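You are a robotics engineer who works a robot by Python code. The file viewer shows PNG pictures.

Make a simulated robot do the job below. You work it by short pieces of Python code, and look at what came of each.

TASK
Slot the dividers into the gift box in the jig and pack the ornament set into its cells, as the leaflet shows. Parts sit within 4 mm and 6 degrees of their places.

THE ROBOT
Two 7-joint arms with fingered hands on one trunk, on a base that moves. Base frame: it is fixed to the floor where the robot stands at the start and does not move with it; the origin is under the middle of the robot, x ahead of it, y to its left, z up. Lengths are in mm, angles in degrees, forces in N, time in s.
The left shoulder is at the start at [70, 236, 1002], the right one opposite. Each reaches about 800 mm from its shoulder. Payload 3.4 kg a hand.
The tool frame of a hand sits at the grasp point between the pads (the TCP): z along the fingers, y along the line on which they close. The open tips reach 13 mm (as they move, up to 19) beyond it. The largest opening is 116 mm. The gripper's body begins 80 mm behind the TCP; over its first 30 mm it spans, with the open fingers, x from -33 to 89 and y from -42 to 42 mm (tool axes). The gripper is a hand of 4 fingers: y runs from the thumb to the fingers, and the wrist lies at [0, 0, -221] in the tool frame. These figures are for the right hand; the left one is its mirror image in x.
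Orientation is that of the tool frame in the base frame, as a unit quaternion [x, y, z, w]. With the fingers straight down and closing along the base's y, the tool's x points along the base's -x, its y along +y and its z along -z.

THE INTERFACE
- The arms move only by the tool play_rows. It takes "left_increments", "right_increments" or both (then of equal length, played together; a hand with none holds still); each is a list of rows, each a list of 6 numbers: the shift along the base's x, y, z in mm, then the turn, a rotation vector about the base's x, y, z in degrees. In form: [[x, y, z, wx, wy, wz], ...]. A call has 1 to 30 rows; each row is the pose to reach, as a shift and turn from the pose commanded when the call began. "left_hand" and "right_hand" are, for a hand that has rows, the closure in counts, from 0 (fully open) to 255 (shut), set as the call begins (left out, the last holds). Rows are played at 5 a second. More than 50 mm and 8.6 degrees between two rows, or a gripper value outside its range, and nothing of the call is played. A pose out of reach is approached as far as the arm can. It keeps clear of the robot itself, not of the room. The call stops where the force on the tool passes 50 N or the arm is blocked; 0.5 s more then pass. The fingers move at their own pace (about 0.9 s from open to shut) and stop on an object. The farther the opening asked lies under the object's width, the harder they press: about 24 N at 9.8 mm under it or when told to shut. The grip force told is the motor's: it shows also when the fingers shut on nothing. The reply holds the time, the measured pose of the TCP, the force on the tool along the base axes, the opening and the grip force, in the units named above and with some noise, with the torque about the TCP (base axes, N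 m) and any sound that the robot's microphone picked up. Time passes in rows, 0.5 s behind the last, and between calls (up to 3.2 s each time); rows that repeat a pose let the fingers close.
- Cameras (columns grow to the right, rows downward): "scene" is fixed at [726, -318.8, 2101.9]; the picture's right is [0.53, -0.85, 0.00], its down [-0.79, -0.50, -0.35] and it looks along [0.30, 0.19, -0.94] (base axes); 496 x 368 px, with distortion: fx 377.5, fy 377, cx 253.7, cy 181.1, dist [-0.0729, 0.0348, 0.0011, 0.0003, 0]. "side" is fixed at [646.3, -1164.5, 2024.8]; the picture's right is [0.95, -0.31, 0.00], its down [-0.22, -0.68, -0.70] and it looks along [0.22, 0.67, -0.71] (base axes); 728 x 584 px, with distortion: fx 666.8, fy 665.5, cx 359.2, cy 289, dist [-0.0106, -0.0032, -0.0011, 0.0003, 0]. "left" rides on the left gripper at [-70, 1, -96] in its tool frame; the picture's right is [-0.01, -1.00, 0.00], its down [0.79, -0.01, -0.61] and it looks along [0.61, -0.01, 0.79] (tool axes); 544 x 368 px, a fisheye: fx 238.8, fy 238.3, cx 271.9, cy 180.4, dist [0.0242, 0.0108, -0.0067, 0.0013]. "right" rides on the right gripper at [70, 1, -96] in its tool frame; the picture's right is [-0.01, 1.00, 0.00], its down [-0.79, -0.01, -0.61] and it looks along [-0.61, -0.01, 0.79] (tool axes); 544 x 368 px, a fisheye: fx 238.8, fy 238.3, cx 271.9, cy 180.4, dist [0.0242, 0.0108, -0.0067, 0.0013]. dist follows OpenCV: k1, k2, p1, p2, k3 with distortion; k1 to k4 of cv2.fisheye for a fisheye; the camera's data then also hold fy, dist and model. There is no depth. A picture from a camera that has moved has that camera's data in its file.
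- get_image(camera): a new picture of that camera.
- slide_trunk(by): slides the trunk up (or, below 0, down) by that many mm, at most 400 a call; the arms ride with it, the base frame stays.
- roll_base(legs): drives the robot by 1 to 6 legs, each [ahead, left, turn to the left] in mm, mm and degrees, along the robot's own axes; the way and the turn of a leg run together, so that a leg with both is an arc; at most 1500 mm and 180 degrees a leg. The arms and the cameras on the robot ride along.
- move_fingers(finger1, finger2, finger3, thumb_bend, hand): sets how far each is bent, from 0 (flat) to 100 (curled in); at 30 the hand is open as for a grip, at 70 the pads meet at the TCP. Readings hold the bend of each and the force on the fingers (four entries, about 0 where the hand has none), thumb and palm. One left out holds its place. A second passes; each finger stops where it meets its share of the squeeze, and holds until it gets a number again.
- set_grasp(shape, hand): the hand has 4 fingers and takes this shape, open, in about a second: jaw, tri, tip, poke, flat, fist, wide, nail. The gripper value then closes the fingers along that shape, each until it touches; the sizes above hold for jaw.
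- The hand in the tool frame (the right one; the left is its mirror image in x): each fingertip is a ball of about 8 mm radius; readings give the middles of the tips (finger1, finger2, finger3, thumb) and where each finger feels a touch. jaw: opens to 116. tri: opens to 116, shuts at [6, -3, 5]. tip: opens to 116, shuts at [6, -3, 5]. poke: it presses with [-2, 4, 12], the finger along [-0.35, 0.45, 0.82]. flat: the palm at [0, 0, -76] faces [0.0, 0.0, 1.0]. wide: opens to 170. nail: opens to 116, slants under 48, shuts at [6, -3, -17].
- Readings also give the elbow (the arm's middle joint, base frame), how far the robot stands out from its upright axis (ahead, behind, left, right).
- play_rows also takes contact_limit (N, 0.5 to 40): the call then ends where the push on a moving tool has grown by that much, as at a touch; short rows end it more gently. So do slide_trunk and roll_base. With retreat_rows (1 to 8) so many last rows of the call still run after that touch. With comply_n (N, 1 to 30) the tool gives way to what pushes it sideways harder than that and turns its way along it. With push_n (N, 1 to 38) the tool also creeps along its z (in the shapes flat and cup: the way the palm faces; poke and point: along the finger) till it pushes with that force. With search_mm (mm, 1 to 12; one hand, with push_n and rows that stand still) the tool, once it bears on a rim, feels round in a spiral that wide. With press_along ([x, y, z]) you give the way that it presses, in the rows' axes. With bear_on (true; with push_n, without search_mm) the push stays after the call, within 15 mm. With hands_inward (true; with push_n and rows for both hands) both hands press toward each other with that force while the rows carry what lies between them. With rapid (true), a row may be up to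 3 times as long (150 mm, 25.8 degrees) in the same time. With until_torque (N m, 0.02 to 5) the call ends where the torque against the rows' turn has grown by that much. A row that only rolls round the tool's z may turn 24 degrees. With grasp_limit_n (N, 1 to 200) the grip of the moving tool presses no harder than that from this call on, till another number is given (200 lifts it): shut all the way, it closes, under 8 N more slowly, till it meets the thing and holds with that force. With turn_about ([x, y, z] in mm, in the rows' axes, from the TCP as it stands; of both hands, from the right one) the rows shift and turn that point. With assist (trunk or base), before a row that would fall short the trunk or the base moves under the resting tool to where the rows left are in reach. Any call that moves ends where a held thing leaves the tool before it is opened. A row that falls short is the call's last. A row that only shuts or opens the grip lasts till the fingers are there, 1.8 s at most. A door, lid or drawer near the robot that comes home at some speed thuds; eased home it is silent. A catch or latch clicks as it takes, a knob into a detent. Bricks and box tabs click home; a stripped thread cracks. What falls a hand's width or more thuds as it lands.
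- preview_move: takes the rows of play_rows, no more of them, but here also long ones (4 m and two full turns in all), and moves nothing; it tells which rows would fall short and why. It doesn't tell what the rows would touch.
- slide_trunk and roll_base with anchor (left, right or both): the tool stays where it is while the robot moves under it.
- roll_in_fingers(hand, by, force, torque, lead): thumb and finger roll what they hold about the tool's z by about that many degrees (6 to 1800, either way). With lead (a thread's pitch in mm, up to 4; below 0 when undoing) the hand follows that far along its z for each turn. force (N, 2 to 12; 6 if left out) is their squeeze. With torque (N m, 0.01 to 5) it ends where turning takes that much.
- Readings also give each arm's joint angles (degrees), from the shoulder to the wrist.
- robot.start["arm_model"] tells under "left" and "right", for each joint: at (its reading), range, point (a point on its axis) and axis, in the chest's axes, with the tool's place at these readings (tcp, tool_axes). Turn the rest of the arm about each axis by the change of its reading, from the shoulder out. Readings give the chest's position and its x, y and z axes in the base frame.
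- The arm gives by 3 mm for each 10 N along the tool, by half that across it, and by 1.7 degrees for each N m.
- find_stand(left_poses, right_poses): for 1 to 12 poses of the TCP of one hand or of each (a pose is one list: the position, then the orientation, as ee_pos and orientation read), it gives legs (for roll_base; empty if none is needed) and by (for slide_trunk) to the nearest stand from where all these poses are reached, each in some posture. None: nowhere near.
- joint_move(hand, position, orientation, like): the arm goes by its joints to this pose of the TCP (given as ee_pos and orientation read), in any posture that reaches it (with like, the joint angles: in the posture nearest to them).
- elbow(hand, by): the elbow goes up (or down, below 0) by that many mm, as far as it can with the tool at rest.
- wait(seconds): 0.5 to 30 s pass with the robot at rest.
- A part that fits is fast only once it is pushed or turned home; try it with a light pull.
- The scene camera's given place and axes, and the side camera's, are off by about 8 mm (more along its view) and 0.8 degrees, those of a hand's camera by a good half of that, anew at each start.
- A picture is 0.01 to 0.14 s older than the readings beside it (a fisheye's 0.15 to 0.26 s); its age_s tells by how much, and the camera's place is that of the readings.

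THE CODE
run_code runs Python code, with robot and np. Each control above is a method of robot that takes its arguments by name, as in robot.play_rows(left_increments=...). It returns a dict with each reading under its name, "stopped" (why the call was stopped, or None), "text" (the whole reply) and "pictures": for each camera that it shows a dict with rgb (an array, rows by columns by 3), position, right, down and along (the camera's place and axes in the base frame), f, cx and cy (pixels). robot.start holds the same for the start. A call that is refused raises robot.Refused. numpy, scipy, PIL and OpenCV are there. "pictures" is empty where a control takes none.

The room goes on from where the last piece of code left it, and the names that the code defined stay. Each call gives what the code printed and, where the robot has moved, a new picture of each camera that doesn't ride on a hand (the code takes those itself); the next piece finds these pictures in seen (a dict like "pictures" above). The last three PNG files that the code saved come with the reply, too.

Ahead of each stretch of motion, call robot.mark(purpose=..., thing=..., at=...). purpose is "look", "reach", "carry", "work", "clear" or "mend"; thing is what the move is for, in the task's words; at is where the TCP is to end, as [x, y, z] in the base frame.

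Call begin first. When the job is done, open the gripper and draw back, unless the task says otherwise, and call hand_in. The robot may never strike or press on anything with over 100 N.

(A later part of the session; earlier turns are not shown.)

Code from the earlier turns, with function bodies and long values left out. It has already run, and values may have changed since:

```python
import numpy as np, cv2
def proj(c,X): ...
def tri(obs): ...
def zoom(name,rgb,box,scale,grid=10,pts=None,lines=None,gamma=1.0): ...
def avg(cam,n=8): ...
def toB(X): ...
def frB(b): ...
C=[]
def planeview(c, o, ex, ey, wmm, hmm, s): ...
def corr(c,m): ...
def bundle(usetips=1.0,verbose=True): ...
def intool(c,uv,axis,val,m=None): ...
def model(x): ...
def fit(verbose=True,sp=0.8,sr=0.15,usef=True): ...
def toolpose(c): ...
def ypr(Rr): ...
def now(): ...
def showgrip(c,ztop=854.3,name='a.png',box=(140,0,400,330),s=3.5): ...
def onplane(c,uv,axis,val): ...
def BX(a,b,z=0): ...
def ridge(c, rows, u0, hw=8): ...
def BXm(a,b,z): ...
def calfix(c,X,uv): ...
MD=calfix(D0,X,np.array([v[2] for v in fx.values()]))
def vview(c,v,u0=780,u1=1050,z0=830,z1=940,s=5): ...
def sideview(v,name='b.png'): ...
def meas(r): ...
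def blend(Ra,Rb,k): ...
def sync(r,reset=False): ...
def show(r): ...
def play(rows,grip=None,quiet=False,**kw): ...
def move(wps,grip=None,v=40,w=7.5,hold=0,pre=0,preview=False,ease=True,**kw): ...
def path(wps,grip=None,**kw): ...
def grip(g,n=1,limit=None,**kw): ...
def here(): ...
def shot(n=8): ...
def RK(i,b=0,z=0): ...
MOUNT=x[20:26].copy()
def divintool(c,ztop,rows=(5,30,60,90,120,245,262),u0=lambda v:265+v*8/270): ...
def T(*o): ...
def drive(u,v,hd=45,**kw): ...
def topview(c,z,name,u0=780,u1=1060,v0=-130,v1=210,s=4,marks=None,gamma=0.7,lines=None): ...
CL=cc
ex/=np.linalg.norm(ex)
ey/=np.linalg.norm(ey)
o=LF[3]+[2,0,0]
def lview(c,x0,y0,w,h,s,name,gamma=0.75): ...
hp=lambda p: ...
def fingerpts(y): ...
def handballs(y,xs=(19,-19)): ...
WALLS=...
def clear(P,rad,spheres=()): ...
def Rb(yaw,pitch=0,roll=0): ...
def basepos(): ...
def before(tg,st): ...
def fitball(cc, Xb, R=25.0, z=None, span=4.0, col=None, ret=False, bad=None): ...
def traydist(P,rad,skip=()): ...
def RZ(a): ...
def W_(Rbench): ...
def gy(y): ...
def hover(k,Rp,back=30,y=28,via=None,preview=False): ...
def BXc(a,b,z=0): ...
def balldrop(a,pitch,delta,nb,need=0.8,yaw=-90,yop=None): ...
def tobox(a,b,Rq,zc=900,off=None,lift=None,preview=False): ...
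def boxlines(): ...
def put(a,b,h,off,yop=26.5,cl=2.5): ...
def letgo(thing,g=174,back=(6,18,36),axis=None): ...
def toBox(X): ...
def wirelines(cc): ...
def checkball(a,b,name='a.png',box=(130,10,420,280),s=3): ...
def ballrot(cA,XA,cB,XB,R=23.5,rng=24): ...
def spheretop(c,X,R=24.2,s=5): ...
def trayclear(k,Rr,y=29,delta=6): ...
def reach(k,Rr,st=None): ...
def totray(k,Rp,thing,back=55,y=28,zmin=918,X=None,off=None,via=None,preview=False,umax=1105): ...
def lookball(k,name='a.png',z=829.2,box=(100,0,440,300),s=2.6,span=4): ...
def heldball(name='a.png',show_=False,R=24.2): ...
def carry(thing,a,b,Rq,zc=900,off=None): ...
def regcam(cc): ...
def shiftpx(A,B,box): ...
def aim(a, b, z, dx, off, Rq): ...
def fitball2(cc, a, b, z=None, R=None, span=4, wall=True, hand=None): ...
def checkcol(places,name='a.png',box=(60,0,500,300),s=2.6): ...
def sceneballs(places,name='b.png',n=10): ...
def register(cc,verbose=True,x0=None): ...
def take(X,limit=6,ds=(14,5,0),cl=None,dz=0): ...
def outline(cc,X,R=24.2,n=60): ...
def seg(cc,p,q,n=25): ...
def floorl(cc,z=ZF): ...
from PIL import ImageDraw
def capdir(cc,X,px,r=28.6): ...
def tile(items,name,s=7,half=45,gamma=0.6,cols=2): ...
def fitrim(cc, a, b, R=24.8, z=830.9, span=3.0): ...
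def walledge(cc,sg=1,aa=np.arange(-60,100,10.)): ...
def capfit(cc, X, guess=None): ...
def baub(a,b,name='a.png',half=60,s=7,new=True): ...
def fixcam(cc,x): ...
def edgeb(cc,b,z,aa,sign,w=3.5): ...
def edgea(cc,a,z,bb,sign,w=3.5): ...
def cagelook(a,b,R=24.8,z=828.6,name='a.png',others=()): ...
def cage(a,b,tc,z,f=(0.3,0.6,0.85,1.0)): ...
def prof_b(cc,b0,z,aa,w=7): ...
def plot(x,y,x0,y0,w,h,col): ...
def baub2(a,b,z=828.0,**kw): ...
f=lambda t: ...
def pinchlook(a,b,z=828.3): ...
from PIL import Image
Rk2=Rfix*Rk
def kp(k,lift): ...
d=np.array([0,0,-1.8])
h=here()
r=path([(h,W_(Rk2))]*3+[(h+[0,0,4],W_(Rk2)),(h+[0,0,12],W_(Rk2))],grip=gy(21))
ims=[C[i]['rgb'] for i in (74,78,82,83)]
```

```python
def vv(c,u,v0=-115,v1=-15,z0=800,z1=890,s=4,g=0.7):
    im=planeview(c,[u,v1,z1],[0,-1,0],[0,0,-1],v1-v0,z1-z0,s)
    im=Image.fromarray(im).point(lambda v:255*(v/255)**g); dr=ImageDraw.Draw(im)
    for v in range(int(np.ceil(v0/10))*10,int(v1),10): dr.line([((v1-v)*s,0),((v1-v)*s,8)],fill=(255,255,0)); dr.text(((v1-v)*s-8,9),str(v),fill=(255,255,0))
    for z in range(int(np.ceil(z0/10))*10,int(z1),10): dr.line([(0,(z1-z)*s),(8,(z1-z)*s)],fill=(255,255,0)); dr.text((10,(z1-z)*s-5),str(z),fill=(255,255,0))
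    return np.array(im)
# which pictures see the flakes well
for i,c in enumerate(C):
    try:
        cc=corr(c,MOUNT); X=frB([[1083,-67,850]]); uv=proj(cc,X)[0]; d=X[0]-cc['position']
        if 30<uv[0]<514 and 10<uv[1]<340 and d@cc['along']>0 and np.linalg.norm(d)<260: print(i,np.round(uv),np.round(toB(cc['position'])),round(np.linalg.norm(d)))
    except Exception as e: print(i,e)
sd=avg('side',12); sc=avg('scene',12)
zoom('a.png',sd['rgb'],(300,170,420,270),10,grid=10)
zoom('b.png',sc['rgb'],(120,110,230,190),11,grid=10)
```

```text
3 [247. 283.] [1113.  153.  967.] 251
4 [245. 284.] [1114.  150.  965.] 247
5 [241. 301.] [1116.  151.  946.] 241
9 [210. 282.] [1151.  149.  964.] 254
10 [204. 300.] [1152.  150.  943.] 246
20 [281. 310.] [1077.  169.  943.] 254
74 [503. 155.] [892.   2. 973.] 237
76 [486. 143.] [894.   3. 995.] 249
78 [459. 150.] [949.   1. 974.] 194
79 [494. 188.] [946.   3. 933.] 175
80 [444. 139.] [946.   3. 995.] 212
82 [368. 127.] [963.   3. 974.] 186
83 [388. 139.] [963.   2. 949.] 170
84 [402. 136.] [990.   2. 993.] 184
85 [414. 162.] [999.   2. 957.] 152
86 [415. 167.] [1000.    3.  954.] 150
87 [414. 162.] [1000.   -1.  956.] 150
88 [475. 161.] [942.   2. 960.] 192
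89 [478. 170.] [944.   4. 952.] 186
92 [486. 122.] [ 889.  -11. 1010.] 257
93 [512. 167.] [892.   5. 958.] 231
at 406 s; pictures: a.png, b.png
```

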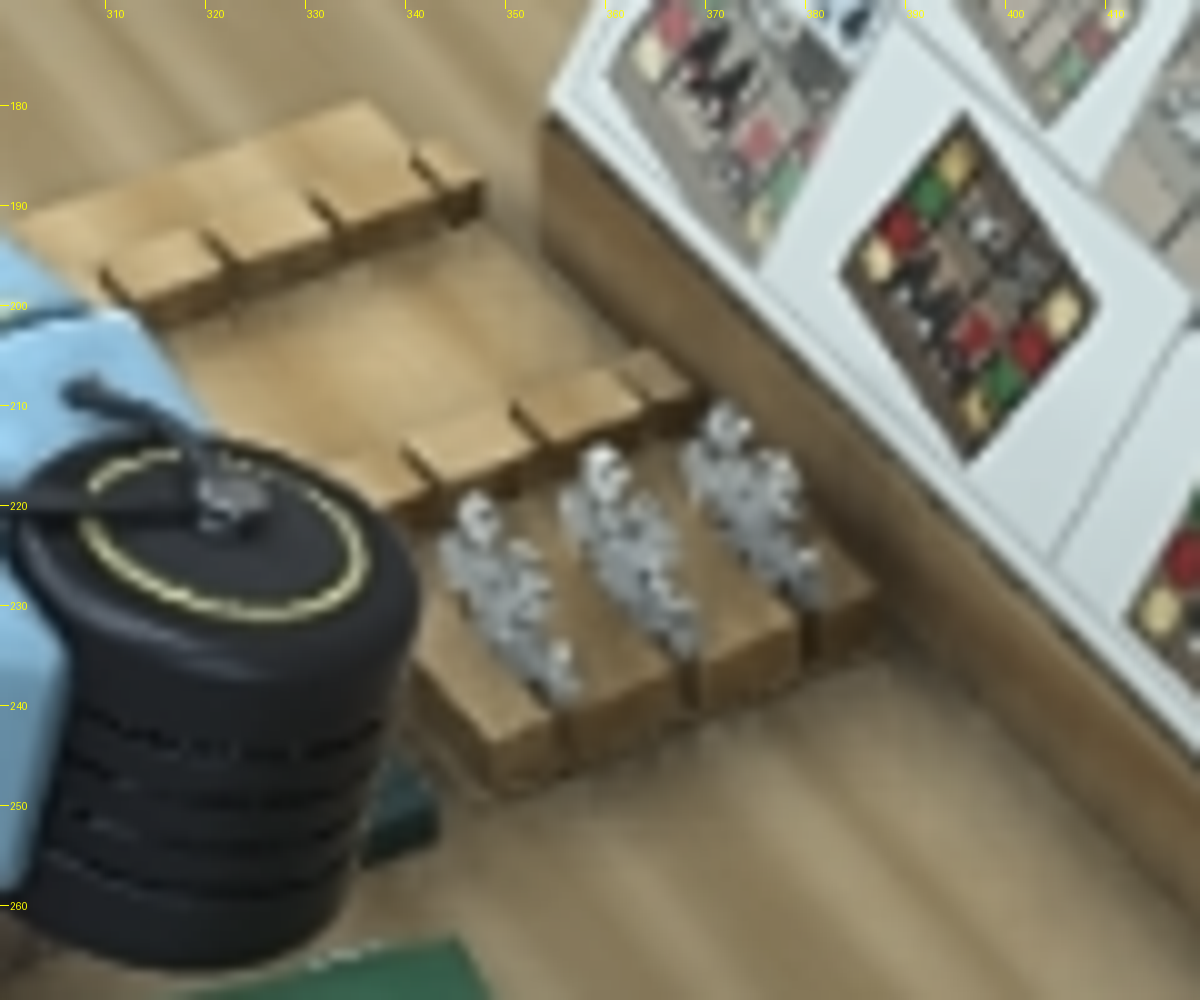

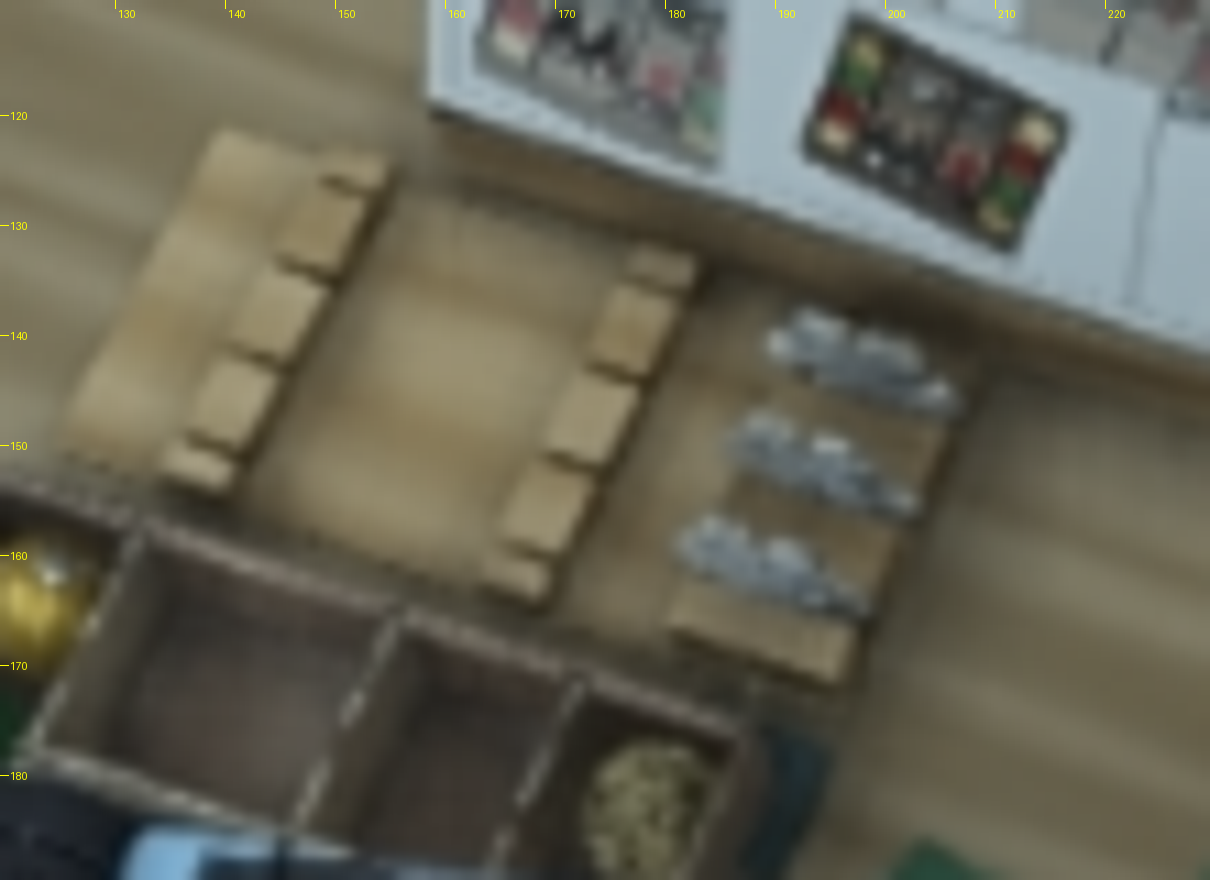

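```python
RC={}
for i in (78,80,82,83,84,85,87,88):
    cc=corr(C[i],MOUNT)
    try:
        c2,dx_=regcam(cc); RC[i]=(cc,c2,dx_)
    except Exception as e: print(i,e)
rows_=[]
for u in (1078,1086,1094):
    rows_.append(np.hstack([vv(RC[i][0],u,z1=900,z0=810) for i in (78,83,84,87)]))
Image.fromarray(np.vstack(rows_)).save('a.png')
zoom('b.png',C[84]['rgb'],(340,60,500,220),7,grid=10,gamma=0.7)
zoom('c.png',C[87]['rgb'],(340,90,500,250),7,grid=10,gamma=0.7)
```

```text
register: da,db,dyaw,dz [-1.05, 1.0, 0.02, -0.44] {'a-108': (30, 0.0), 'a29': (12, 0.1), 'a108': (30, 0.0), 'b-81': (38, -0.0)}
   register: da,db,dyaw,dz [-0.37, 0.29, 0.0, 2.96] {'a-108': (34, 0.0), 'a29': (12, -0.2), 'a108': (31, 0.2), 'b-81': (37, 0.0), 'b-14': (8, -0.1)}
   register: da,db,dyaw,dz [-2.21, 0.26, 0.06, -0.77] {'a29': (14, 0.0), 'a108': (23, 0.0), 'b-81': (23, 0.0)}
   register: da,db,dyaw,dz [-2.15, 0.46, 0.12, 0.18] {'a29': (13, 0.0), 'a108': (21, 0.0), 'b-81': (19, -0.0)}
   register: da,db,dyaw,dz [-2.76, 0.72, 0.34, 2.06] {'a29': (13, -0.1), 'a108': (22, 0.0), 'b-81': (32, 0.1), 'b-14': (8, -0.8)}
   register: da,db,dyaw,dz [-1.48, 0.34, 0.07, 0.76] {'a29': (13, -0.0), 'a108': (20, -0.0), 'b-81': (30, -0.0)}
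   register: da,db,dyaw,dz [-1.0, -1.45, 0.07, 1.6] {'a29': (13, -0.0), 'a108': (18, -0.0), 'b-81': (28, -0.0)}
   register: da,db,dyaw,dz [-2.25, 0.33, 0.04, -0.91] {'a-108': (28, 0.0), 'a29': (12, -0.1), 'a108': (30, -0.0), 'b-81': (31, 0.0)}
at 406 s; pictures: a.png, b.png, c.png
```

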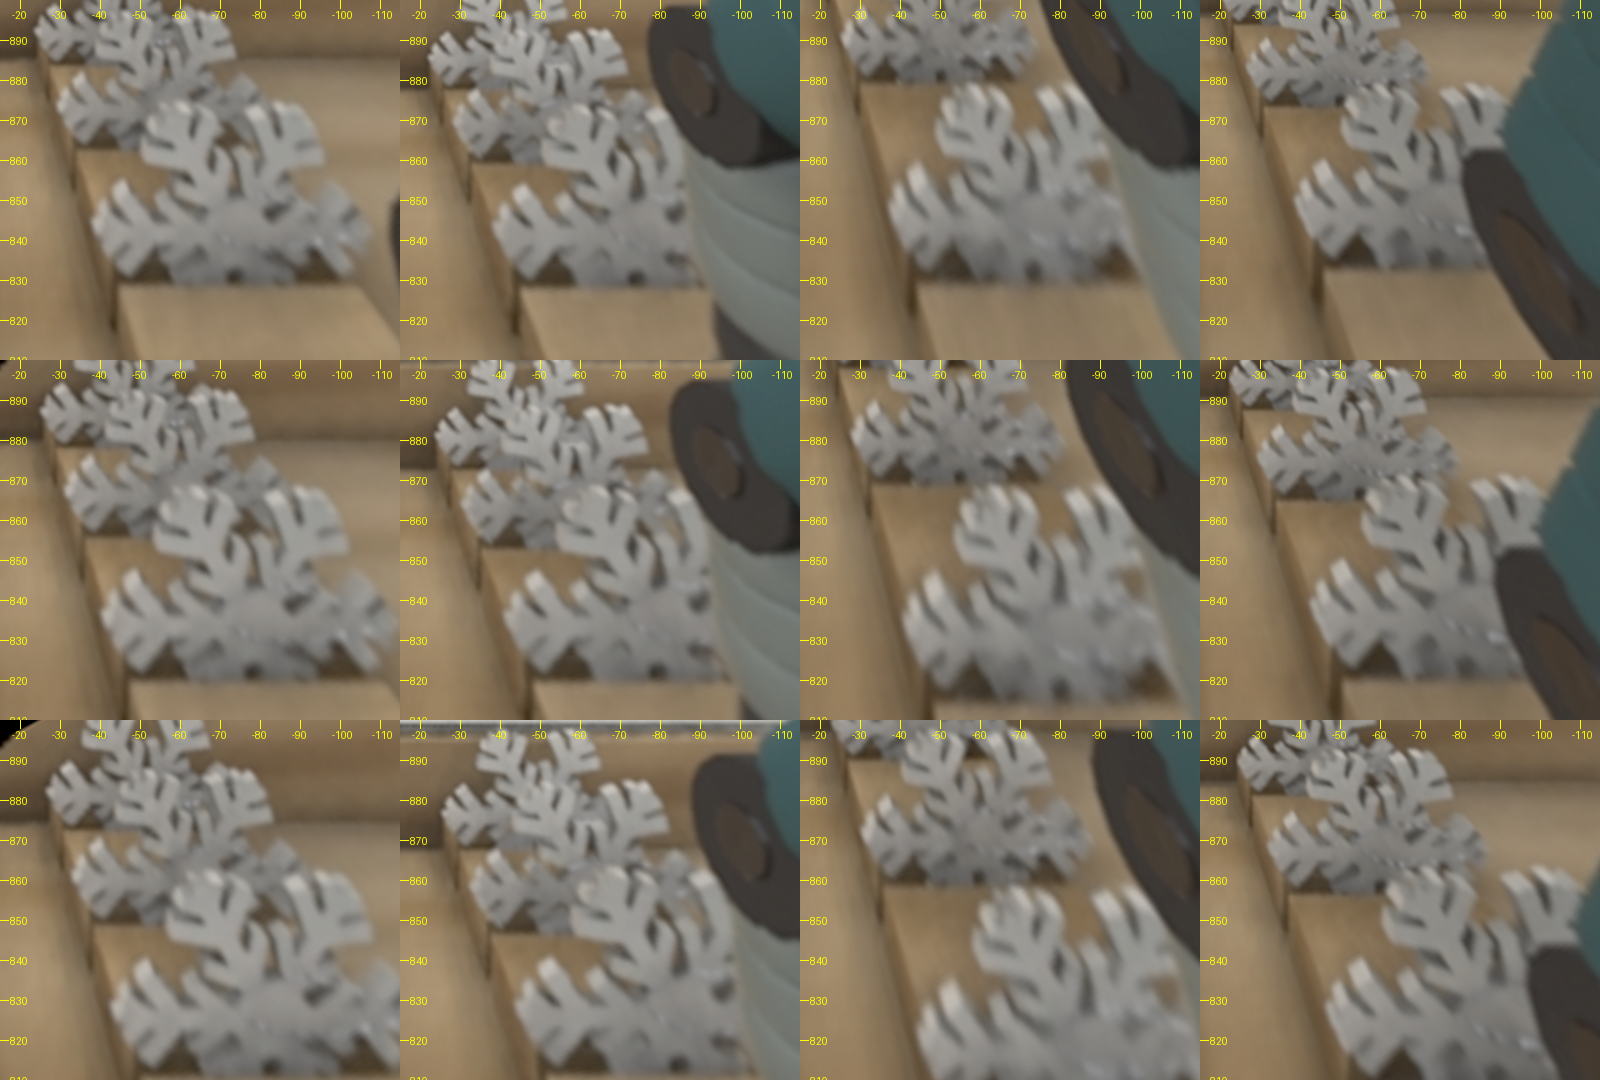

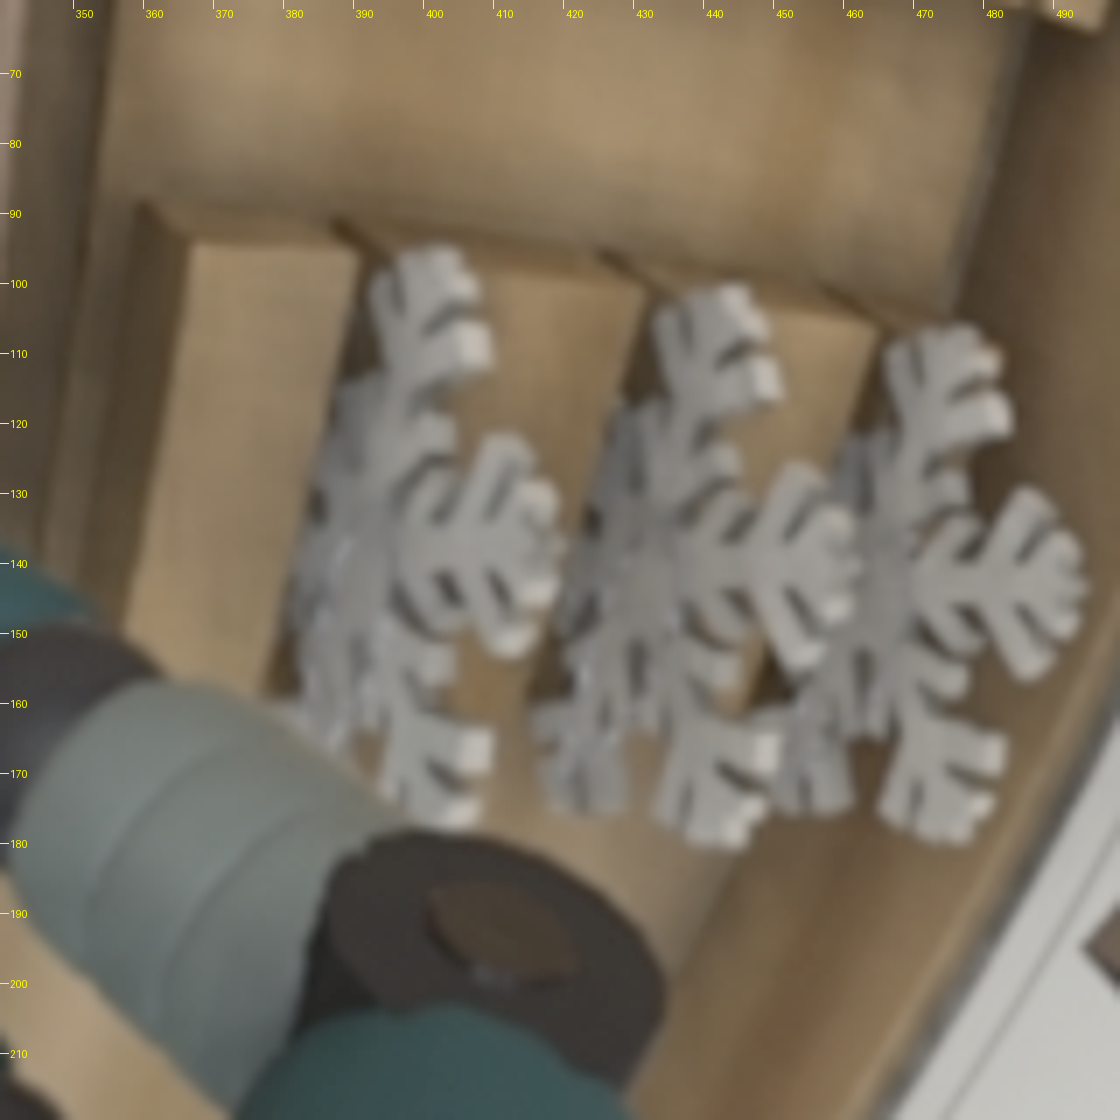

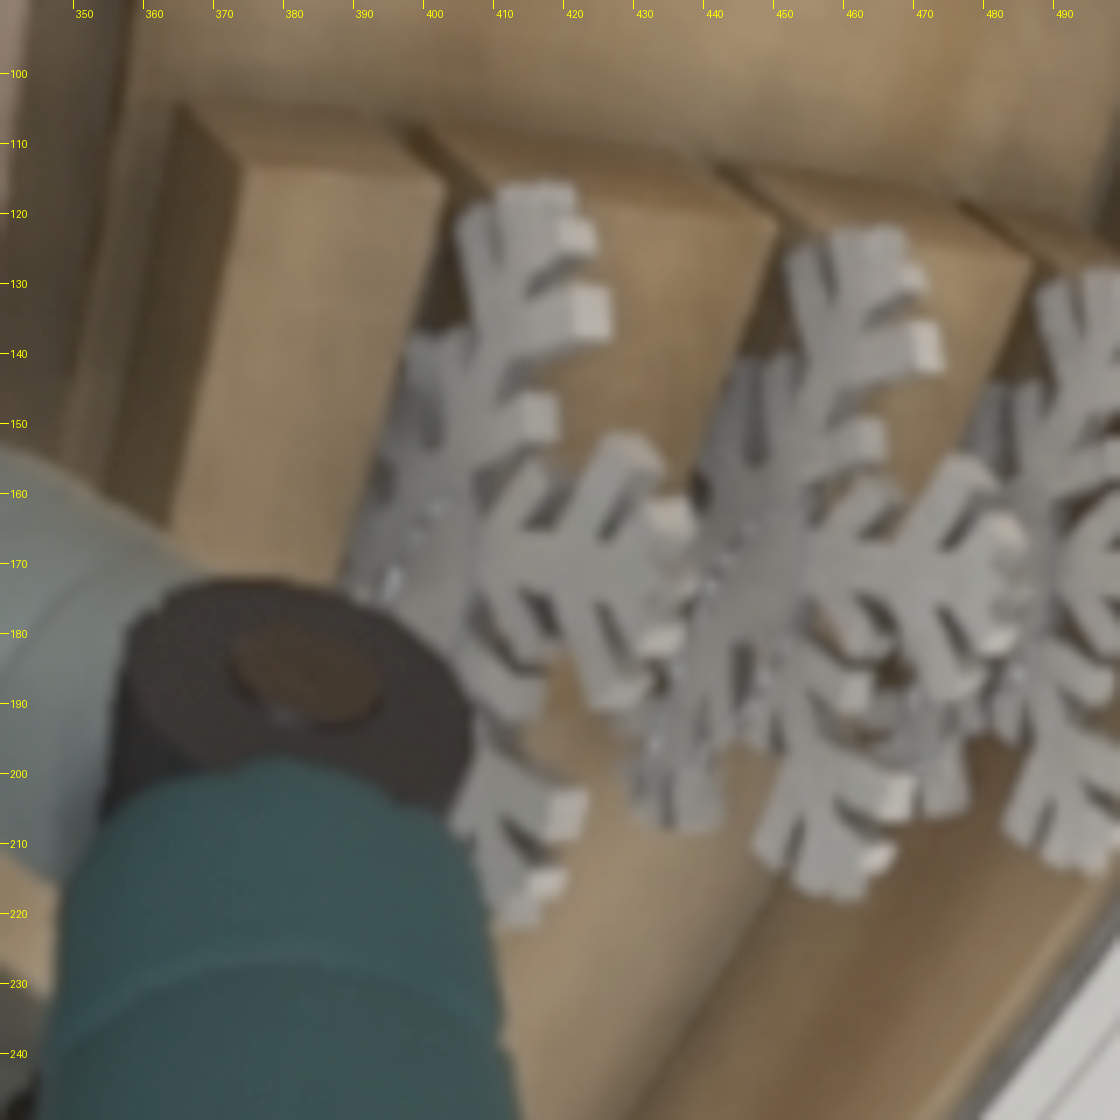

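```python
print(WALLS)
ims=[]
for i in (3,9,20):
    cc=corr(C[i],MOUNT); u0,v0=np.round(proj(cc,frB([[1119,-76,850]]))[0]).astype(int)
    L=[proj(cc,frB([[u,-76+35.5*np.cos(t),839+35.5*np.sin(t)] for t in np.radians([0,60,120,180])])) for u in (1083,1119,1156)]
    zoom('_t.png',cc['rgb'],(u0-65,v0-40,u0+65,v0+40),6,grid=10,gamma=0.7,lines=L); ims.append(np.array(Image.open('_t.png')))
cc=corr(sd,MD); L=[proj(cc,frB([[u,-76+35.5*np.cos(t),839+35.5*np.sin(t)] for t in np.radians([0,60,120,180])])) for u in (1083,1119,1156)]
zoom('_t.png',cc['rgb'],(330,203,395,243),12,grid=10,lines=L); ims.append(np.array(Image.open('_t.png')))
import os; os.remove('_t.png')
Image.fromarray(np.vstack([np.hstack(ims[:2]),np.hstack(ims[2:])])).save('a.png')
```

```text
[(108, 115, -143, 143, 856), (-115, -108, -143, 143, 856), (-115, 115, 141.5, 143.5, 856), (-115, 115, -143.5, -141.5, 856), (-110, 110, 79.8, 82.6, 853.5), (-110, 110, -15.9, -13.1, 853.5), (-110, 110, -82.6, -79.8, 853.5), (27.6, 30.4, -85.5, 85.5, 853.5), (-200, 200, -200, 200, 806.3)]
at 406 s; pictures: a.png
```

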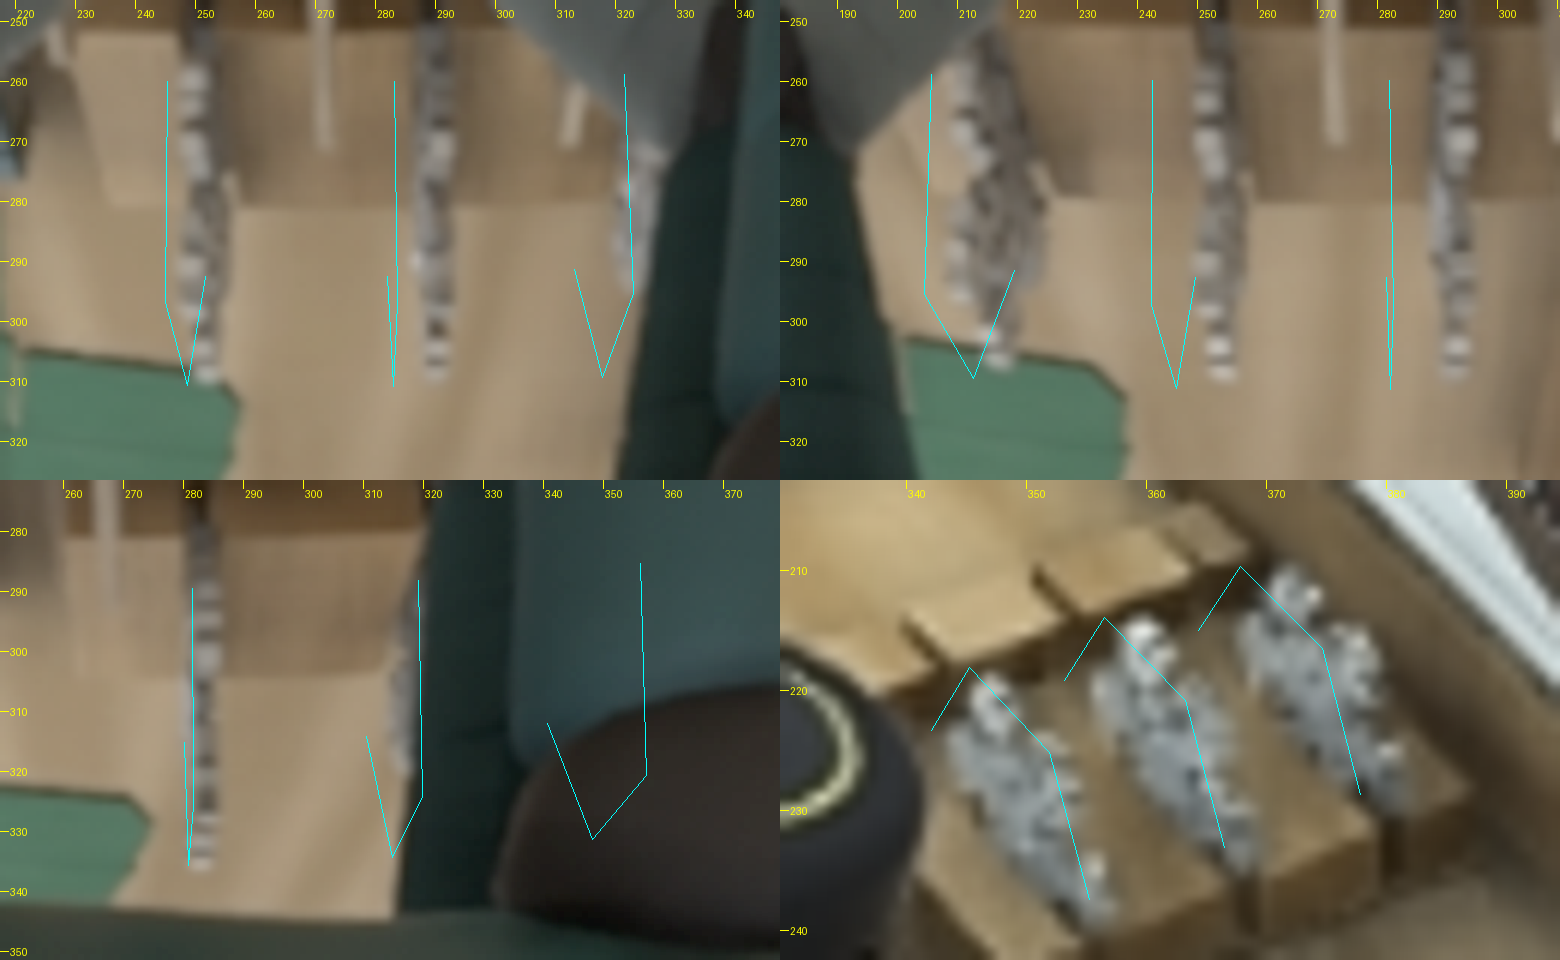

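```python
A=[vv(RC[i][0],1084,v0=-118,v1=-34,z0=812,z1=882,s=9,g=0.8) for i in (78,83,87,88)]
Image.fromarray(np.vstack([np.hstack(A[:2]),np.hstack(A[2:])])).save('a.png')
print(o,ex,ey)
```

```text
[1210.3  101.6  852.6] [-0. -1.  0.] [-0.5  0.  -0.9]
at 406 s; pictures: a.png
```

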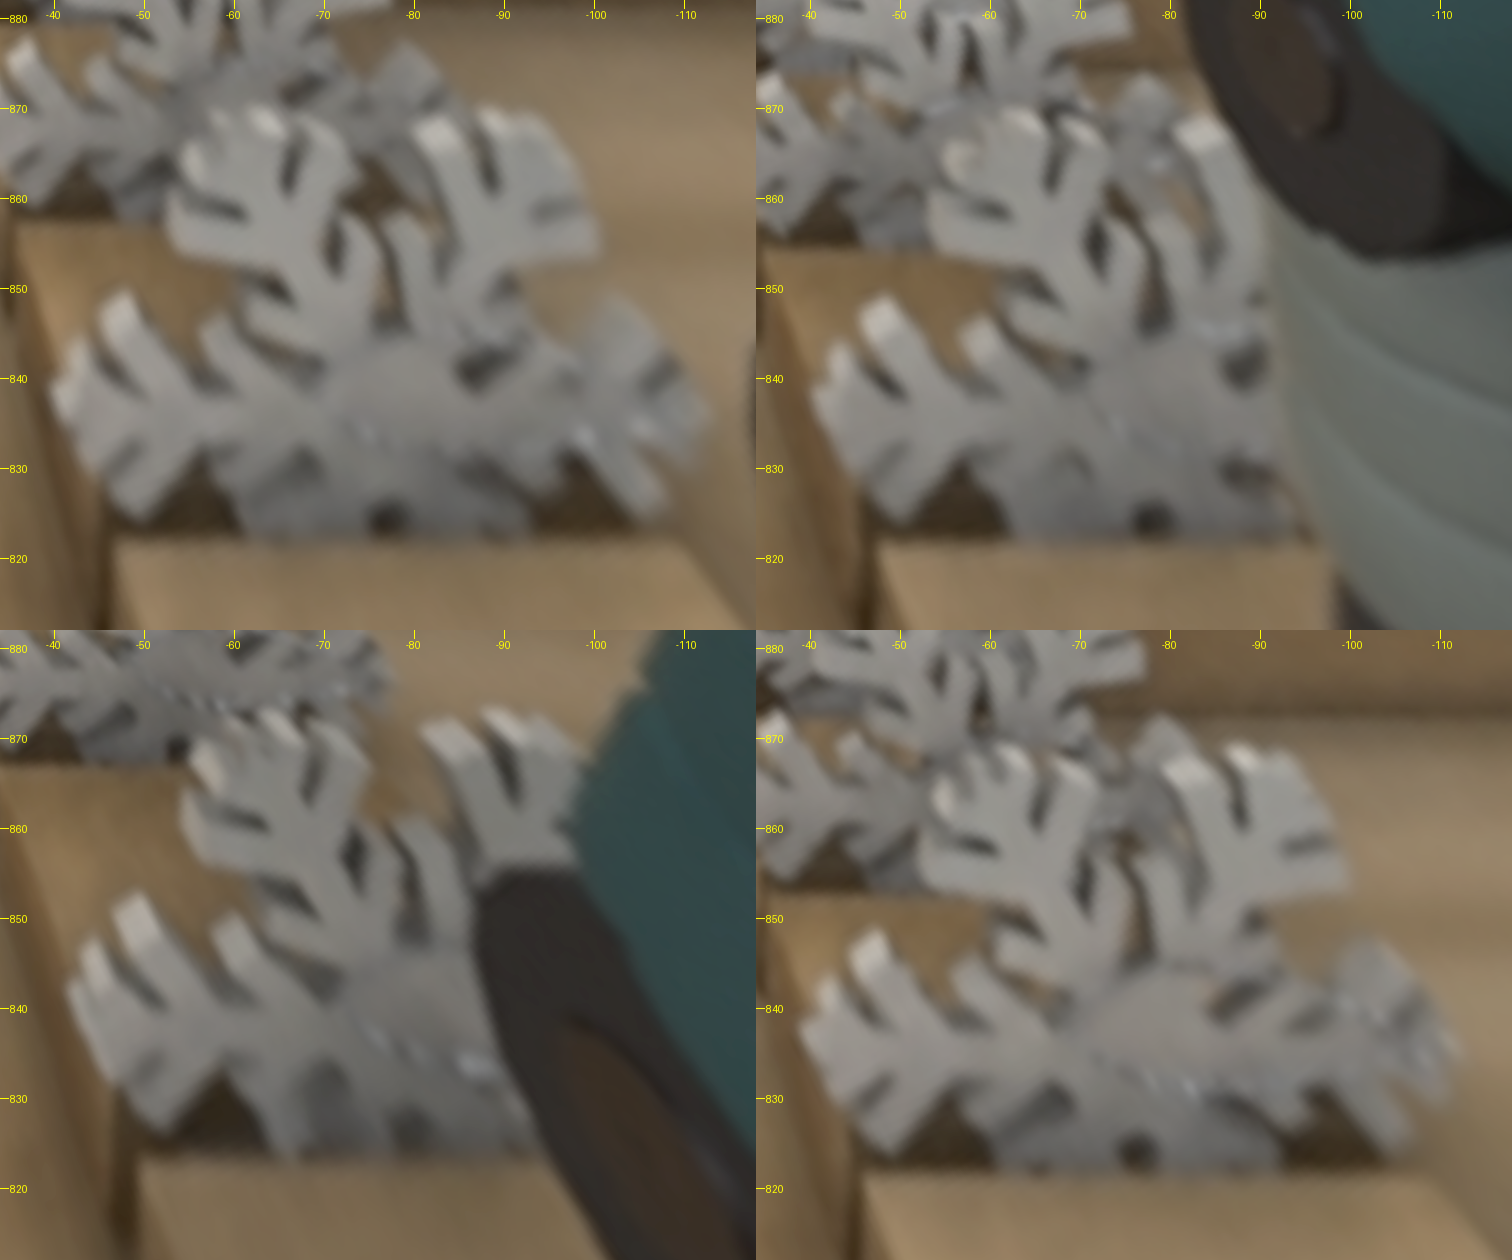

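```python
def topple(th0,mu,H=62,t=4.3,step=None,k=0.27,wall=None,z0=0.0,dt=4e-5):
    # 2D plate, s forward; pivot (front lower corner) starts at s=0 on height z0; step=(s_edge,height): a plate already lying there
    r=H/2; I=k*r*r; th=np.radians(th0); g=9810.
    ax=lambda th:(np.array([np.sin(th),np.cos(th)]),np.array([np.cos(th),-np.sin(th)]))
    e,n=ax(th); p=np.array([0,z0])+e*r-n*t/2; v=np.zeros(2); w=0.; Kk=4e5; D=500.
    for it in range(int(0.45/dt)):
        e,n=ax(th); F=np.array([0,-g]); M=0
        cons=[]
        for a_ in (-r,r):
            for b_ in (-t/2,t/2):
                q=e*a_+n*b_; P=p+q
                if P[1]<0: cons.append((q,np.array([0,1.]),-P[1]))
                if step and step[0]<P[0]<step[0]+H+10 and P[1]<step[1]:
                    if P[0]-step[0]<step[1]-P[1]: cons.append((q,np.array([-1.,0]),P[0]-step[0]))
                    else: cons.append((q,np.array([0,1.]),step[1]-P[1]))
                if wall is not None and P[0]<wall: cons.append((q,np.array([1.,0]),wall-P[0]))
        if step:
            q=np.array(step)-p; al,no=q@e,q@n
            if abs(al)<r and 0<no<t/2 and t/2-no<r-abs(al): cons.append((q,-n,t/2-no))
        for q,nn,pen in cons:
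            vv_=v+w*np.array([q[1],-q[0]]); tt=np.array([nn[1],-nn[0]]); N=max(0,Kk*pen*0.25-D*0.5*(vv_@nn)); ft=np.clip(-2500*(vv_@tt),-mu*N,mu*N); f=N*nn+ft*tt; F=F+f; M+=q[1]*f[0]-q[0]*f[1]
        v=v+F*dt; w+=M/I*dt; p=p+v*dt; th+=w*dt
    return round(p[0]-r,1),round(np.degrees(th))
for mu in (0.3,0.5,0.8):
    print(mu,[ (a,topple(a,mu)) for a in (12,20,30,40,50)])
```

```text
0.3 [(12, (np.float64(0.8), 90)), (20, (np.float64(-0.8), 90)), (30, (np.float64(-7.5), 90)), (40, (np.float64(-7.7), 90)), (50, (np.float64(-5.7), 90))]
0.5 [(12, (np.float64(2.3), 90)), (20, (np.float64(2.1), 90)), (30, (np.float64(1.7), 90)), (40, (np.float64(-0.2), 90)), (50, (np.float64(-2.4), 90))]
0.8 [(12, (np.float64(2.0), 90)), (20, (np.float64(1.9), 90)), (30, (np.float64(1.5), 90)), (40, (np.float64(1.1), 90)), (50, (np.float64(0.6), 90))]
at 406 s; pictures: none, as the robot has not moved
```

```python
for se in (0.5,2,3.4):
    print('floor behind, edge at',se,[round(float(topple(18,mu,step=(se,4.3),wall=-4.6-(3.4-se))[0]-se),1) for mu in (0.35,0.6,0.9)] if se>1.5 else '')
FL=[np.array([1086.3,-77.0,835.]),np.array([1126.3,-77.0,835.]),np.array([1166.3,-77.0,835.])]
Rf=Rb(-90,0,0)
h=here(); tg=FL[0]+[0,0,23+4.5+26]
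robot.mark(purpose='reach',thing='snowflake',at=frB(FL[0]+[0,0,27.5]).tolist())
wp=[(h+[6,0,18],blend(W_(Rk2),W_(Rf),0.15)),([930,-80,908],blend(W_(Rk2),W_(Rf),0.7)),([1060,-77,903],W_(Rf)),(tg,W_(Rf))]
move(wp,preview=True)
r=move(wp,grip=gy(16),v=44)
```

```text
floor behind, edge at 0.5 
floor behind, edge at 2 [-4.9, -6.0, -6.1]
floor behind, edge at 3.4 [-5.5, -5.7, -5.3]
9 every row is in reach
right fingertips at the last pose, as now bent (base frame): [[1092.0, 199.0, 884.0], [1100.0, 161.0, 885.0], [1059.0, 152.0, 884.0], [1050.0, 189.0, 885.0]]
t 409.0 stop None | est [1086.5  -76.5  888.3] [-89.92, -0.09, -0.12] meas [1086.6  -76.2  888.3] F [-0.   0.4  0. ] M [-0.02, 0.0, -0.02] gap 16.3 grip 0.0 ff [0.0, 0.0, 0.0, 0.0, 0.0, 0.0]
   tips [[19.0, 16.4, 5.3], [-18.5, 16.5, 4.4], [-18.4, -15.5, 4.6], [19.1, -16.3, 5.9]] q [48.3, 67.9, -41.2, 81.4, 74.1, -96.7, 50.4] chest 1148.0 base [410.8 -67.9] 44.3
at 409 s; pictures: scene, side
```

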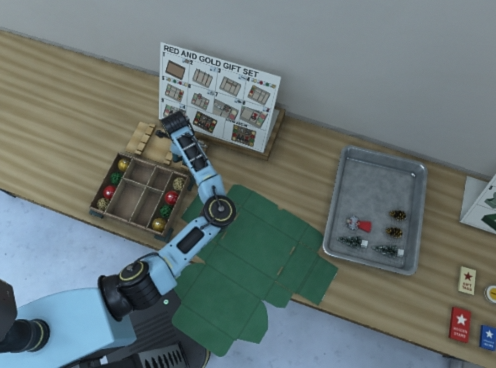

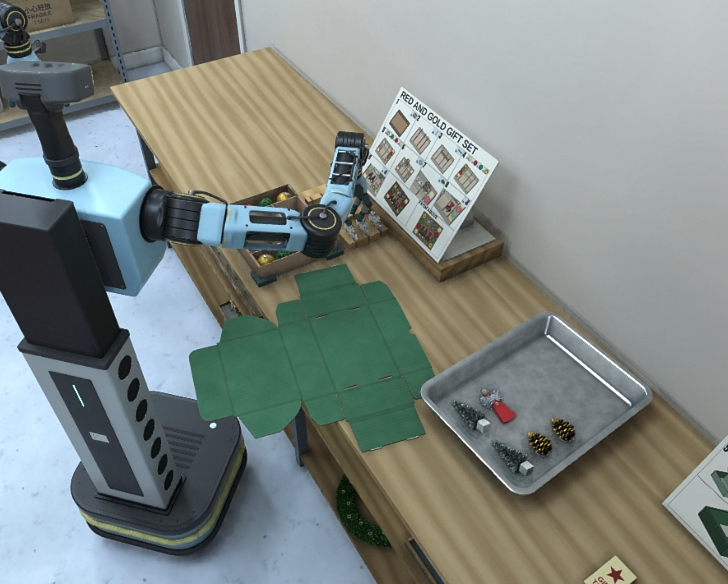

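```python
def flakepoly(R=35,w=4.2):
    P=[]
    def bar(p0,d,l,w):
        n=np.array([-d[1],d[0]]); return np.array([p0+n*w/2,p0+d*l+n*w/2,p0+d*l-n*w/2,p0-n*w/2])
    for k in range(6):
        a=np.radians(60*k); d=np.array([np.cos(a),np.sin(a)]); P.append(bar(np.zeros(2),d,R,w))
        for r0,l,w2 in ((10.5,10.5,3.2),(19.5,13,3.8),(28,6.3,3.0)):
            for sg in (1,-1):
                b=a+sg*np.radians(46); P.append(bar(d*r0,np.array([np.cos(b),np.sin(b)]),l,w2))
    P.append(np.array([[8*np.cos(t),8*np.sin(t)] for t in np.linspace(0,2*np.pi,12,endpoint=False)]))
    return P
FP=flakepoly()
def flakelines(cc,X,e1,e2,t=(2.2,-2.2),arms=range(6)):
    e1=np.array(e1,float); e2=np.array(e2,float); n=np.cross(e1,e2); L=[]
    for tt in t:
        for k in arms:
            for q in FP[7*k:7*k+7]:
                q=np.vstack([q,q[:1]]); L.append(proj(cc,frB(X+q[:,:1]*e1+q[:,1:]*e2+n*tt)))
    return L
c=shot(8); cc=corr(c,MOUNT)
L=sum([flakelines(cc,X,[0,1,0],[0,0,1],t=(-2.2,),arms=(0,1,2)) for X in FL],[])
zoom('a.png',cc['rgb'],(220,70,420,250),6,grid=10,gamma=0.8,lines=L)
zoom('b.png',cc['rgb'],(220,70,420,250),6,grid=10,gamma=0.8)
Image.fromarray(cc['rgb']).resize((1088,736),Image.LANCZOS).save('c.png'); print(toB(cc['position']))
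```

```text
shot 121
[1090.6   -2.3  983.3]
at 409 s; pictures: a.png, b.png, c.png
```

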